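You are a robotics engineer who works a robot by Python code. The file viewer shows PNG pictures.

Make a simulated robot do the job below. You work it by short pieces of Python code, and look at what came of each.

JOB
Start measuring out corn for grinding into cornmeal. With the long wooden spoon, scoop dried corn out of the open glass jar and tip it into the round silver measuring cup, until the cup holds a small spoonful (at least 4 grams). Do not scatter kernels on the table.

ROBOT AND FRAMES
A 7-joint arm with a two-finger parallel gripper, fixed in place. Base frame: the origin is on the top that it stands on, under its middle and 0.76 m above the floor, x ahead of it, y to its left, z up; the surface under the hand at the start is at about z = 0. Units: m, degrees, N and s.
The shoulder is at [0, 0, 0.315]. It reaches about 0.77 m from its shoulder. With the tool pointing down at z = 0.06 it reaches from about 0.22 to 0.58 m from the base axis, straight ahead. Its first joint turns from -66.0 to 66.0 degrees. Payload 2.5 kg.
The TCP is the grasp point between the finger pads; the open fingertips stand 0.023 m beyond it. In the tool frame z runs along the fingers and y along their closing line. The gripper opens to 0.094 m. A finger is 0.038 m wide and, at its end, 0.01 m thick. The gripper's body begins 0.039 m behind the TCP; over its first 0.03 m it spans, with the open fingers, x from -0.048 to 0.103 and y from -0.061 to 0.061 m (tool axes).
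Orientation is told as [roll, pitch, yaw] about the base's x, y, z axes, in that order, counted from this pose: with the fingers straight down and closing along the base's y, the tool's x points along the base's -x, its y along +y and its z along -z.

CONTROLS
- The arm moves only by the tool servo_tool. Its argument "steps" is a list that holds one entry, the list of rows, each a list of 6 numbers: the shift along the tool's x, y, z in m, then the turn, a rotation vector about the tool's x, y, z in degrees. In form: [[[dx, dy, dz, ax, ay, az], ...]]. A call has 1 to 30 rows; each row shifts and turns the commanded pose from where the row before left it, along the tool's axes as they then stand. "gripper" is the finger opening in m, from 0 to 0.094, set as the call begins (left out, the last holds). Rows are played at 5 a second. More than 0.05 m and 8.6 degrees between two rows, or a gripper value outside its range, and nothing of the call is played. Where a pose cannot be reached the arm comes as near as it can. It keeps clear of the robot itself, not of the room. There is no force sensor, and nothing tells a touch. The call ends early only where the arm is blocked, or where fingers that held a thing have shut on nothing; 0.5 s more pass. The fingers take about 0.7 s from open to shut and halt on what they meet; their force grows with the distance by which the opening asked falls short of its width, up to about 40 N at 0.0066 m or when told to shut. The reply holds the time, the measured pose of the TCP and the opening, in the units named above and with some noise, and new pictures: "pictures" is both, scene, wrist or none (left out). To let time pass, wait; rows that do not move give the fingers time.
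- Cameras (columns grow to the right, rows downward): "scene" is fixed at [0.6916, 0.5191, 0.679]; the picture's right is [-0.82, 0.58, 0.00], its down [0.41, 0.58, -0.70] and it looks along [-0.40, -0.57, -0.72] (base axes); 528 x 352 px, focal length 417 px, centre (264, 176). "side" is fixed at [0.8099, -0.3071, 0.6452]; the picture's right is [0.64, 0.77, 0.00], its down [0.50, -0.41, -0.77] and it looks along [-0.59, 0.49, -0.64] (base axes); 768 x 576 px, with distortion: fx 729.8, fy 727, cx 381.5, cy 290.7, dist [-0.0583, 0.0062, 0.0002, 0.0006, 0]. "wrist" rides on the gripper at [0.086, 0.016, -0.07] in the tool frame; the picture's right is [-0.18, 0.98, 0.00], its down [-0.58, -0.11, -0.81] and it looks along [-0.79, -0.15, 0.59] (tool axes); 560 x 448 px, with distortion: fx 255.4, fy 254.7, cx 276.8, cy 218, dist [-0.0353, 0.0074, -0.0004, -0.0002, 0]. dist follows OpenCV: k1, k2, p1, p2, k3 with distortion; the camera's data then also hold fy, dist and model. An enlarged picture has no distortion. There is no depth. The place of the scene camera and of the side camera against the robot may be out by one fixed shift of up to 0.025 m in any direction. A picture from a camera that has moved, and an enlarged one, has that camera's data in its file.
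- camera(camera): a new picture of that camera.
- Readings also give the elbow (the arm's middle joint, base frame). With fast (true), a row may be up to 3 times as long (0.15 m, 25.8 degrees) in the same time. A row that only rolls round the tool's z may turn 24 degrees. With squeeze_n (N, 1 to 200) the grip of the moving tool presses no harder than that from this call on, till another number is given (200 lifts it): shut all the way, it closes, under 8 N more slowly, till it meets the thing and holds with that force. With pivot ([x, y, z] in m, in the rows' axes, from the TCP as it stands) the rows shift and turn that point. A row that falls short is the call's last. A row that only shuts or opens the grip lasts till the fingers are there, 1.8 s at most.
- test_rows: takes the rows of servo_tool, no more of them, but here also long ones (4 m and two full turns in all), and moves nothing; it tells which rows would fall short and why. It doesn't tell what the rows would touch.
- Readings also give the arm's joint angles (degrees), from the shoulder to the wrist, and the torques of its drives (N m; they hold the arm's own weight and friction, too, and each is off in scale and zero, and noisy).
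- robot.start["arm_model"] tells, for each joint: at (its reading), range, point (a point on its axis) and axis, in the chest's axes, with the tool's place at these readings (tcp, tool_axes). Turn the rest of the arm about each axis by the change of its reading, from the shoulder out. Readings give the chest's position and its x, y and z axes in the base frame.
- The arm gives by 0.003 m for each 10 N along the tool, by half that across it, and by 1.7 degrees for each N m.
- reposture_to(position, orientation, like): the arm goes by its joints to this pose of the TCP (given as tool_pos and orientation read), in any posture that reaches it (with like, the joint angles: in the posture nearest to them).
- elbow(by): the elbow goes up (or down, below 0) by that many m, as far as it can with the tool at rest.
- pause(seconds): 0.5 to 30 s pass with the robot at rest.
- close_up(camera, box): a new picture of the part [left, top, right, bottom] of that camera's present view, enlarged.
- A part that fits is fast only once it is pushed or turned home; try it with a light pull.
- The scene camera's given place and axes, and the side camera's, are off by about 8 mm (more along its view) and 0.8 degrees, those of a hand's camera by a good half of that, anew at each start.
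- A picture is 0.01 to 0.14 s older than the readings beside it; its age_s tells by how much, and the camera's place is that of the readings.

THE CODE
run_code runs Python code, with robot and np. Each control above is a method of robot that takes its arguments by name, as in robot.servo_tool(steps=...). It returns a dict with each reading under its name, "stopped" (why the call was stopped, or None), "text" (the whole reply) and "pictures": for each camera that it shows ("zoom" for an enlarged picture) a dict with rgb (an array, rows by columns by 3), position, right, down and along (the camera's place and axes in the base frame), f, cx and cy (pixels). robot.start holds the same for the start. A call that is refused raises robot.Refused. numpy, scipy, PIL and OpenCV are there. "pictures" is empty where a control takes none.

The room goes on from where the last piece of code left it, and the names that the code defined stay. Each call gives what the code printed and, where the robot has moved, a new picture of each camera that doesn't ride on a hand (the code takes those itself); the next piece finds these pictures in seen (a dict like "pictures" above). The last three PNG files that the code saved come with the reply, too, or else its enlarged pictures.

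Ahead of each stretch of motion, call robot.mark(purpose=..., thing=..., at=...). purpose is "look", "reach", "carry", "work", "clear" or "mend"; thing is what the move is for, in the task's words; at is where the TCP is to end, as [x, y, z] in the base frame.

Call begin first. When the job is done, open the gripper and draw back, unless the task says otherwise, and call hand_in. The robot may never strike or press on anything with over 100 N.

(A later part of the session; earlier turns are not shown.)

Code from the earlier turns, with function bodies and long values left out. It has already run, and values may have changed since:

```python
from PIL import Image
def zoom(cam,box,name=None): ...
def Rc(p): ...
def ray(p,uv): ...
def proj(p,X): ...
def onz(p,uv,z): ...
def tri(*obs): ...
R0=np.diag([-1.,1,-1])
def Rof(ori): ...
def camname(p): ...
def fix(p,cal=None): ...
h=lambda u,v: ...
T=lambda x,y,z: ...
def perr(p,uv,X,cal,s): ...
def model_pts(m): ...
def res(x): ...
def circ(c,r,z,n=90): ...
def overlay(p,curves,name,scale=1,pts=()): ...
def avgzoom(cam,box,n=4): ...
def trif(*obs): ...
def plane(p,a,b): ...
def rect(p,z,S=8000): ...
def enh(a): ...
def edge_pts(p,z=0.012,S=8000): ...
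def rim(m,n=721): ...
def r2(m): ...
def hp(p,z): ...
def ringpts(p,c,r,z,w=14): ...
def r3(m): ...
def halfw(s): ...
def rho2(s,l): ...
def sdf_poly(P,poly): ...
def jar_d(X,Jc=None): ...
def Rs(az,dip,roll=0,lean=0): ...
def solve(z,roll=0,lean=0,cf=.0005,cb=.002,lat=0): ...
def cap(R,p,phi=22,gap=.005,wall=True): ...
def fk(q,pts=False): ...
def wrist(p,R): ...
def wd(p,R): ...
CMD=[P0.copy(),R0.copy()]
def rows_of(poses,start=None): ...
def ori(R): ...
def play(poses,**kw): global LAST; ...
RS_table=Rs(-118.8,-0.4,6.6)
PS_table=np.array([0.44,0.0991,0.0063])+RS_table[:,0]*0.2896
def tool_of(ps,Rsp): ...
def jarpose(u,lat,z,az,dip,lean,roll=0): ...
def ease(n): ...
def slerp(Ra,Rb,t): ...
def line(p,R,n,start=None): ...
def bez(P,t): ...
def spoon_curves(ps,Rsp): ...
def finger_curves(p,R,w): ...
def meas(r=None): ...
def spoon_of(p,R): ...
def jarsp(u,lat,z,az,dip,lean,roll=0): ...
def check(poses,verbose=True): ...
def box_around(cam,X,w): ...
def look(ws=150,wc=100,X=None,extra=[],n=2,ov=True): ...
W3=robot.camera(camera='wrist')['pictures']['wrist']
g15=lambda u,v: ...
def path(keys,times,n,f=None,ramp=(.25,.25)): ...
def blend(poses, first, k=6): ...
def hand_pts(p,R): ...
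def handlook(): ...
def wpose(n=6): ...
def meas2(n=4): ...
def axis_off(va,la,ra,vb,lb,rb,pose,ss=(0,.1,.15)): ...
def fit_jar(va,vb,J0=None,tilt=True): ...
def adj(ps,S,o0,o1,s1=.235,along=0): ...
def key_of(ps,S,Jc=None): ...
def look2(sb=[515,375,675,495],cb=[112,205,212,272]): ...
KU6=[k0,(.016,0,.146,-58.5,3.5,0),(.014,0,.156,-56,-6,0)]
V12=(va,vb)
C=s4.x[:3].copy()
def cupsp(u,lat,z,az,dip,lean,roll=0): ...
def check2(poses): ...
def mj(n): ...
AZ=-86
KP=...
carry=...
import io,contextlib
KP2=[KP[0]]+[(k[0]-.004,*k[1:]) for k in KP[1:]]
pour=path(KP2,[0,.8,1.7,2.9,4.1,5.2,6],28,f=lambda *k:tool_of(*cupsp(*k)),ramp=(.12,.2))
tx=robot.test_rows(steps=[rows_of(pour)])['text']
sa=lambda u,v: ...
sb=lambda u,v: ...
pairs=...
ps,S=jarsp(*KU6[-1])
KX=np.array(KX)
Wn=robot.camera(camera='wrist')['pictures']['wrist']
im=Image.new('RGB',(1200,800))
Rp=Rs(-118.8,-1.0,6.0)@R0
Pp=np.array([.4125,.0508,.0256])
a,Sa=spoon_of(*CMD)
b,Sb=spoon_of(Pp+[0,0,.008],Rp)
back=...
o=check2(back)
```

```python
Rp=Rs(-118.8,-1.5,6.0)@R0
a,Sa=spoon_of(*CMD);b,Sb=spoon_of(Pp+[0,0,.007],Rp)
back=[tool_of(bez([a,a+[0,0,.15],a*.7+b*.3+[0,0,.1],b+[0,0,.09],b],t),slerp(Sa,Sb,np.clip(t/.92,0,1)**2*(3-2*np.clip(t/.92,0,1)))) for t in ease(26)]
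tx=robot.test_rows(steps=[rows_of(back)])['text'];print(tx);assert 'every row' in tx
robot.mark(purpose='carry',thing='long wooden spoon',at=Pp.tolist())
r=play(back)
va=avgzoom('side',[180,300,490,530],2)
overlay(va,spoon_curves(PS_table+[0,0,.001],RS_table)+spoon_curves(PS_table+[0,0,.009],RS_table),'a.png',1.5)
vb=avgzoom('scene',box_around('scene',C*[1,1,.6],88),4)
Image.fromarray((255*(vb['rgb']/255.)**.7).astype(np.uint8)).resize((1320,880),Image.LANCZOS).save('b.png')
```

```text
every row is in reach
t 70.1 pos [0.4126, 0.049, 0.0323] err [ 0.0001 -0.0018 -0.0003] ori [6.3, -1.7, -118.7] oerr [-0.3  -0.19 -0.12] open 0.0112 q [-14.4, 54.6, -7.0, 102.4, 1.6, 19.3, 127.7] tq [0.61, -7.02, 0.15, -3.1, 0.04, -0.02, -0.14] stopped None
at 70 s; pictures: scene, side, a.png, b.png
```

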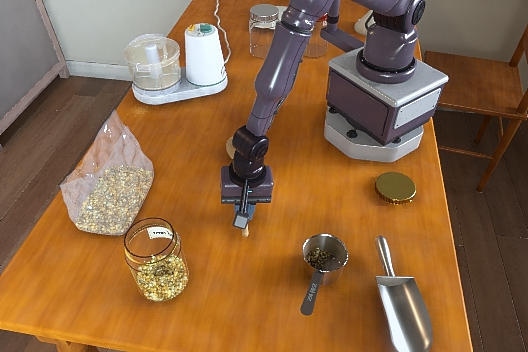

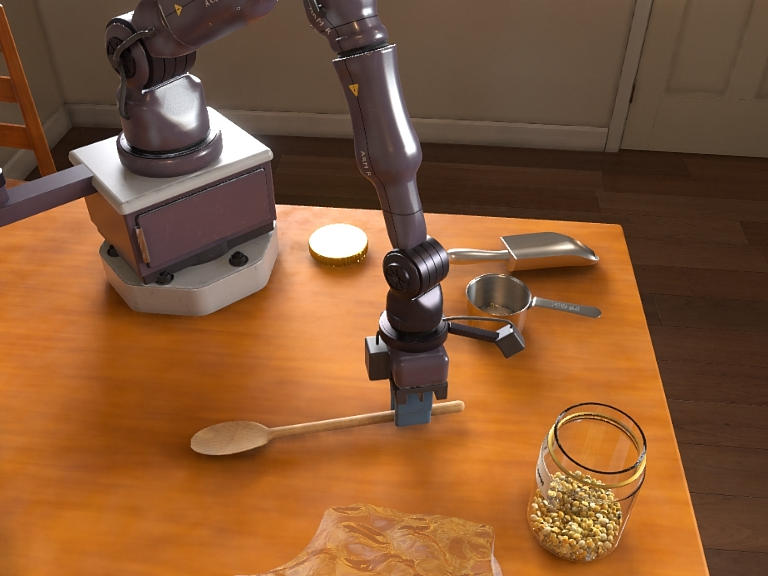

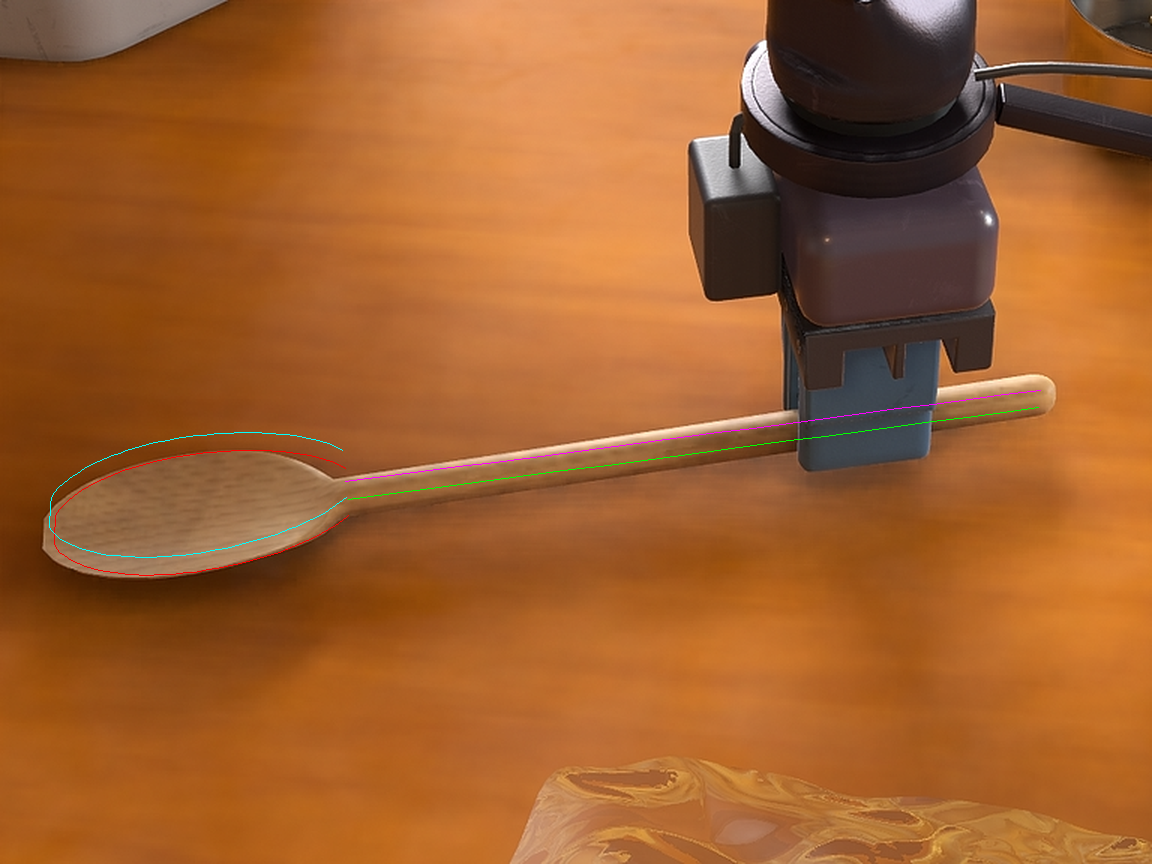

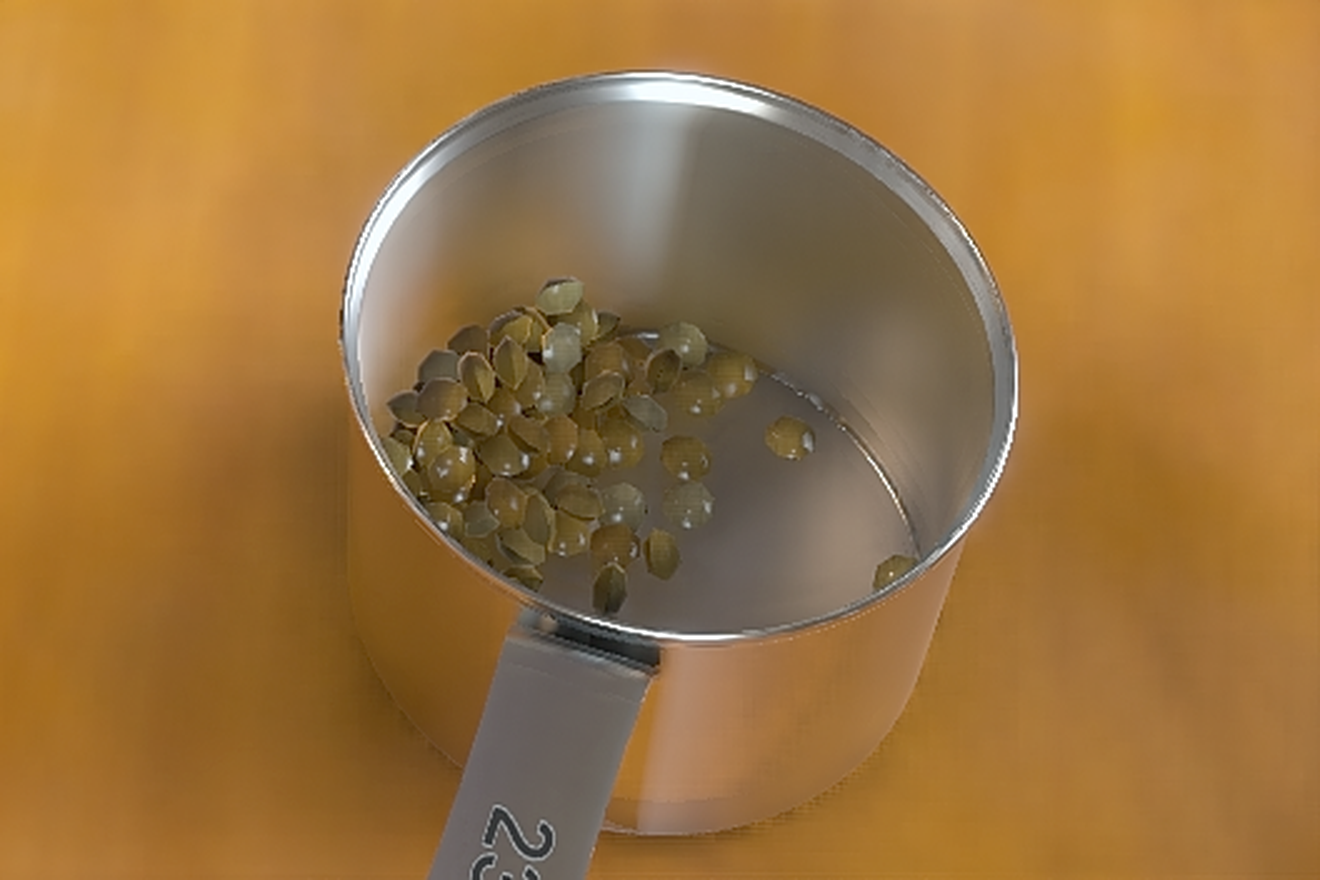

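```python
Rp=Rs(-118.8,-1.7,6.0)@R0;Pp=np.array([.4125,.0508,.0262])
robot.mark(purpose='carry',thing='long wooden spoon',at=Pp.tolist())
r=play(line(Pp,Rp,4))
Pe=np.array([.385,.055,.21])
robot.mark(purpose='clear',thing='long wooden spoon',at=Pe.tolist())
r=play([(Pp,Rp)],gripper=0.022)
up=[(bez([Pp,Pp-Rp[:,2]*.09,Pe],t),slerp(Rp,Rs(-118.8,0)@R0,t)) for t in (.06,.18,.34,.52,.69,.84,.95,1)]
r=play(up,gripper=0.094)
a=avgzoom('side',[150,230,730,576],2);Image.fromarray(a['rgb']).resize((1344,1008),Image.LANCZOS).save('a.png')
b=avgzoom('scene',[90,120,440,352],3);Image.fromarray(b['rgb']).resize((1320,880),Image.LANCZOS).save('b.png')
c=avgzoom('side',[430,250,700,452],2);Image.fromarray(c['rgb']).resize((1152,864),Image.LANCZOS).save('c.png')
```

```text
t 71.1 pos [0.4122, 0.0493, 0.0266] err [-0.0003 -0.0015  0.0004] ori [6.2, -1.8, -118.7] oerr [-0.2  -0.09 -0.11] open 0.0112 q [-14.7, 55.7, -7.0, 101.9, 1.7, 18.9, 127.8] tq [-0.39, -6.96, 0.06, -2.89, 0.05, -0.03, -0.01] stopped None
t 71.7 pos [0.4122, 0.0494, 0.0266] err [-0.0003 -0.0014  0.0004] ori [6.2, -1.8, -118.7] oerr [-0.2  -0.09 -0.11] open 0.0219 q [-14.7, 55.7, -7.1, 101.9, 1.7, 18.8, 127.9] tq [0.36, -7.2, -0.07, -2.6, 0.04, -0.02, -0.08] stopped None
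t 73.7 pos [0.3852, 0.0541, 0.2098] err [ 0.0002 -0.0009 -0.0002] ori [0.2, 0.0, -118.5] oerr [-0.2  0.  -0.3] open 0.0941 q [-11.2, 26.0, -3.9, 108.8, 2.3, 45.1, 124.7] tq [-0.12, -5.95, 0.33, -4.57, 0.05, 0.09, -0.01] stopped None
at 74 s; pictures: scene, side, a.png, b.png, c.png
```

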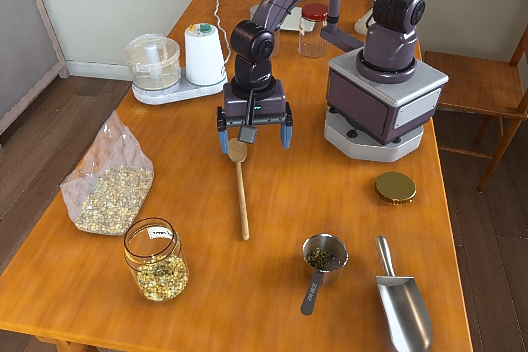

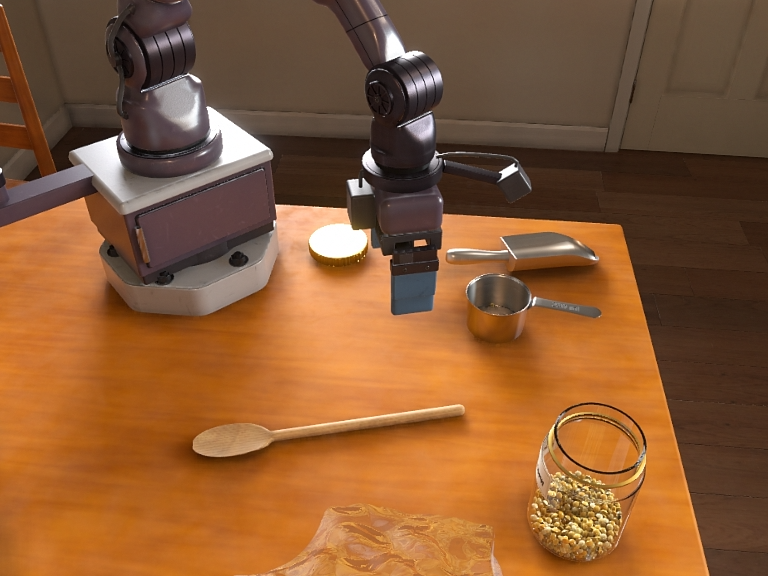

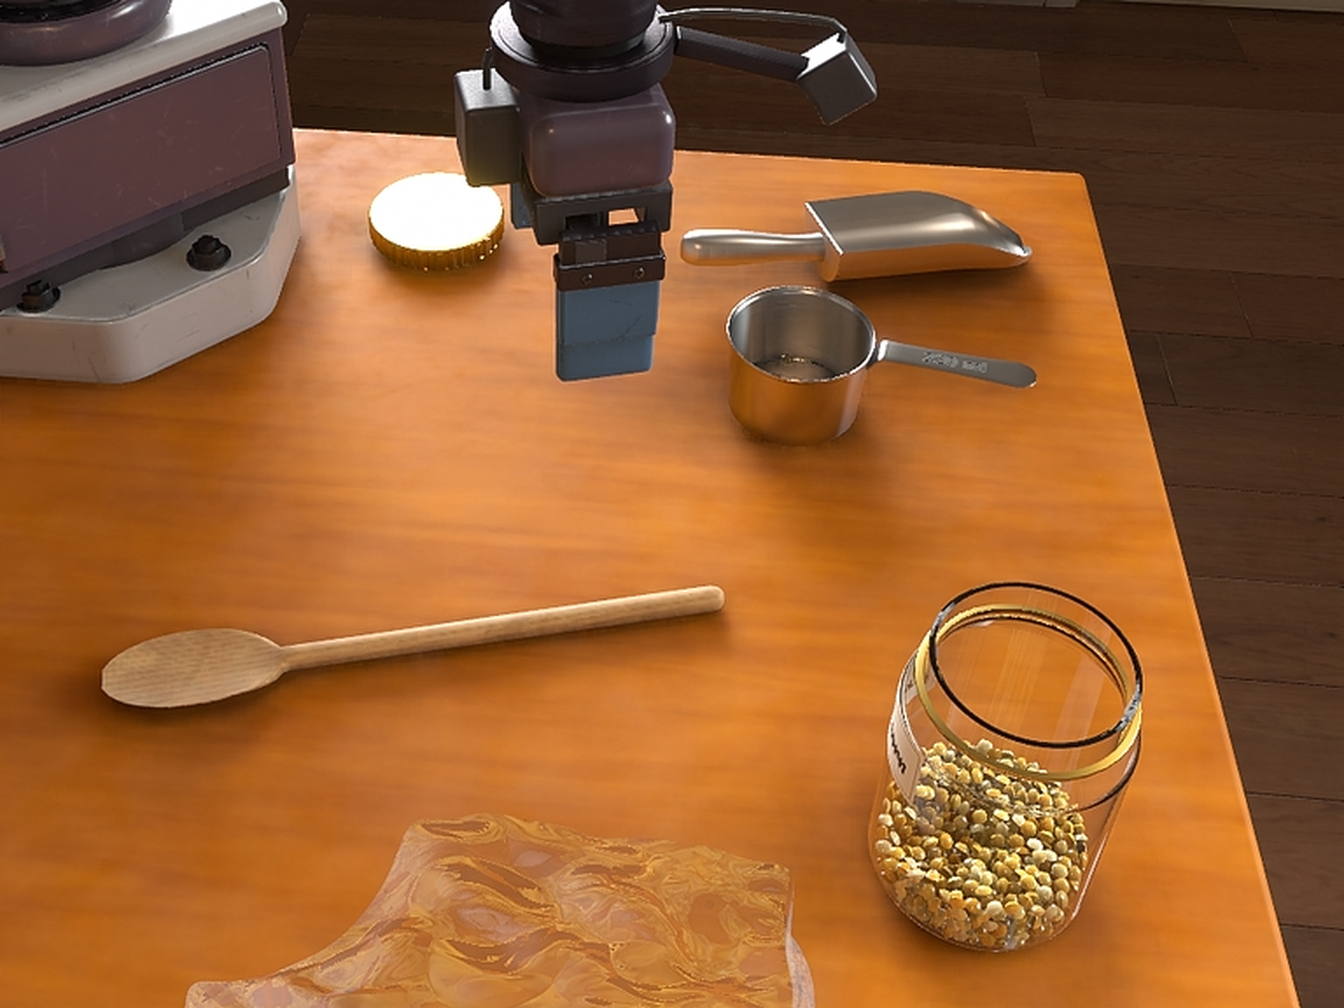

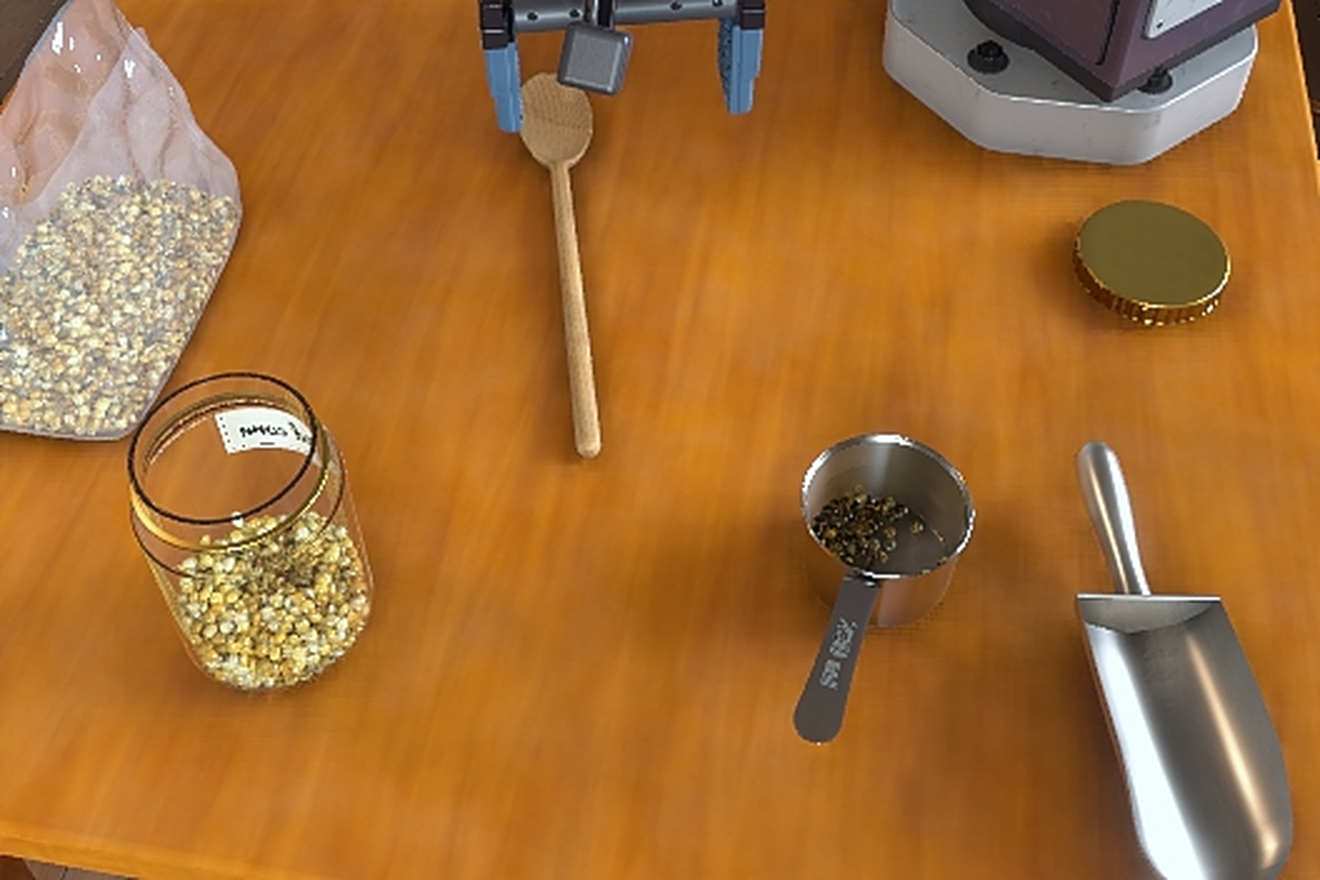

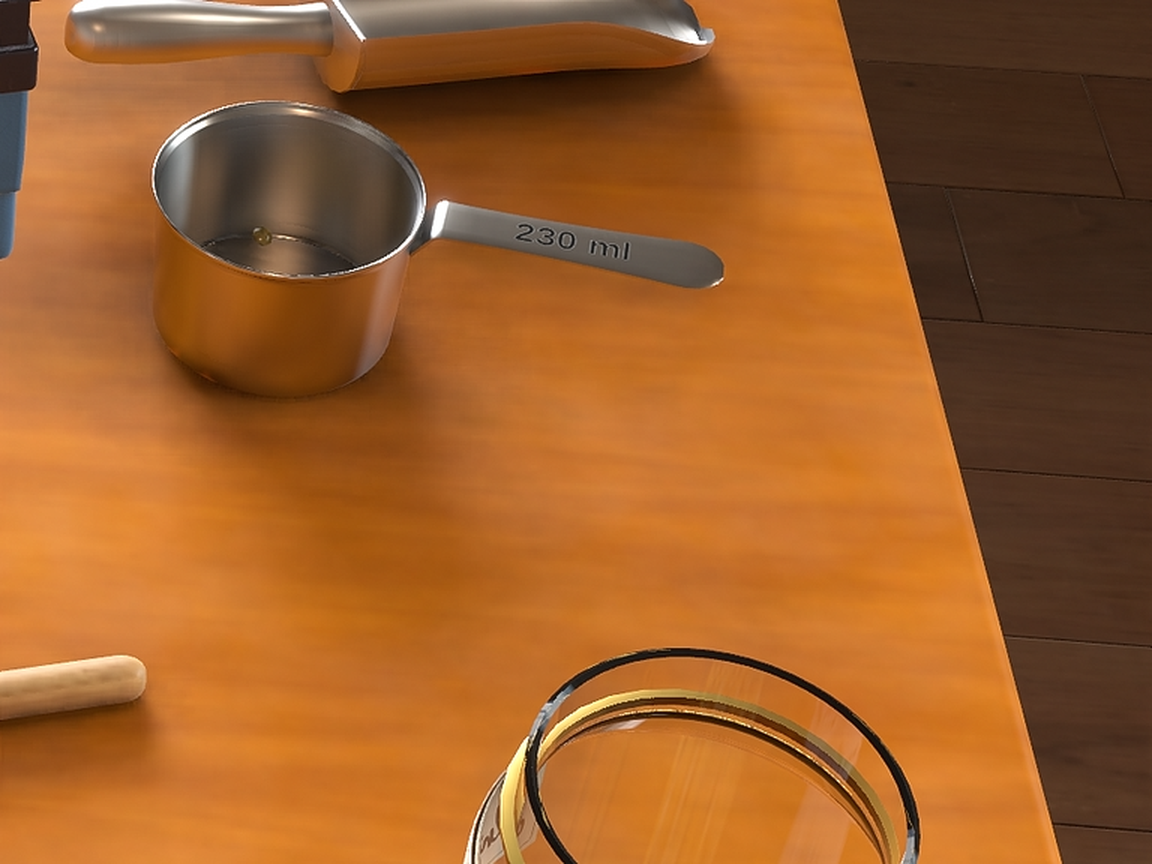

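Request:
hand_in()

```text
Handed in.
```

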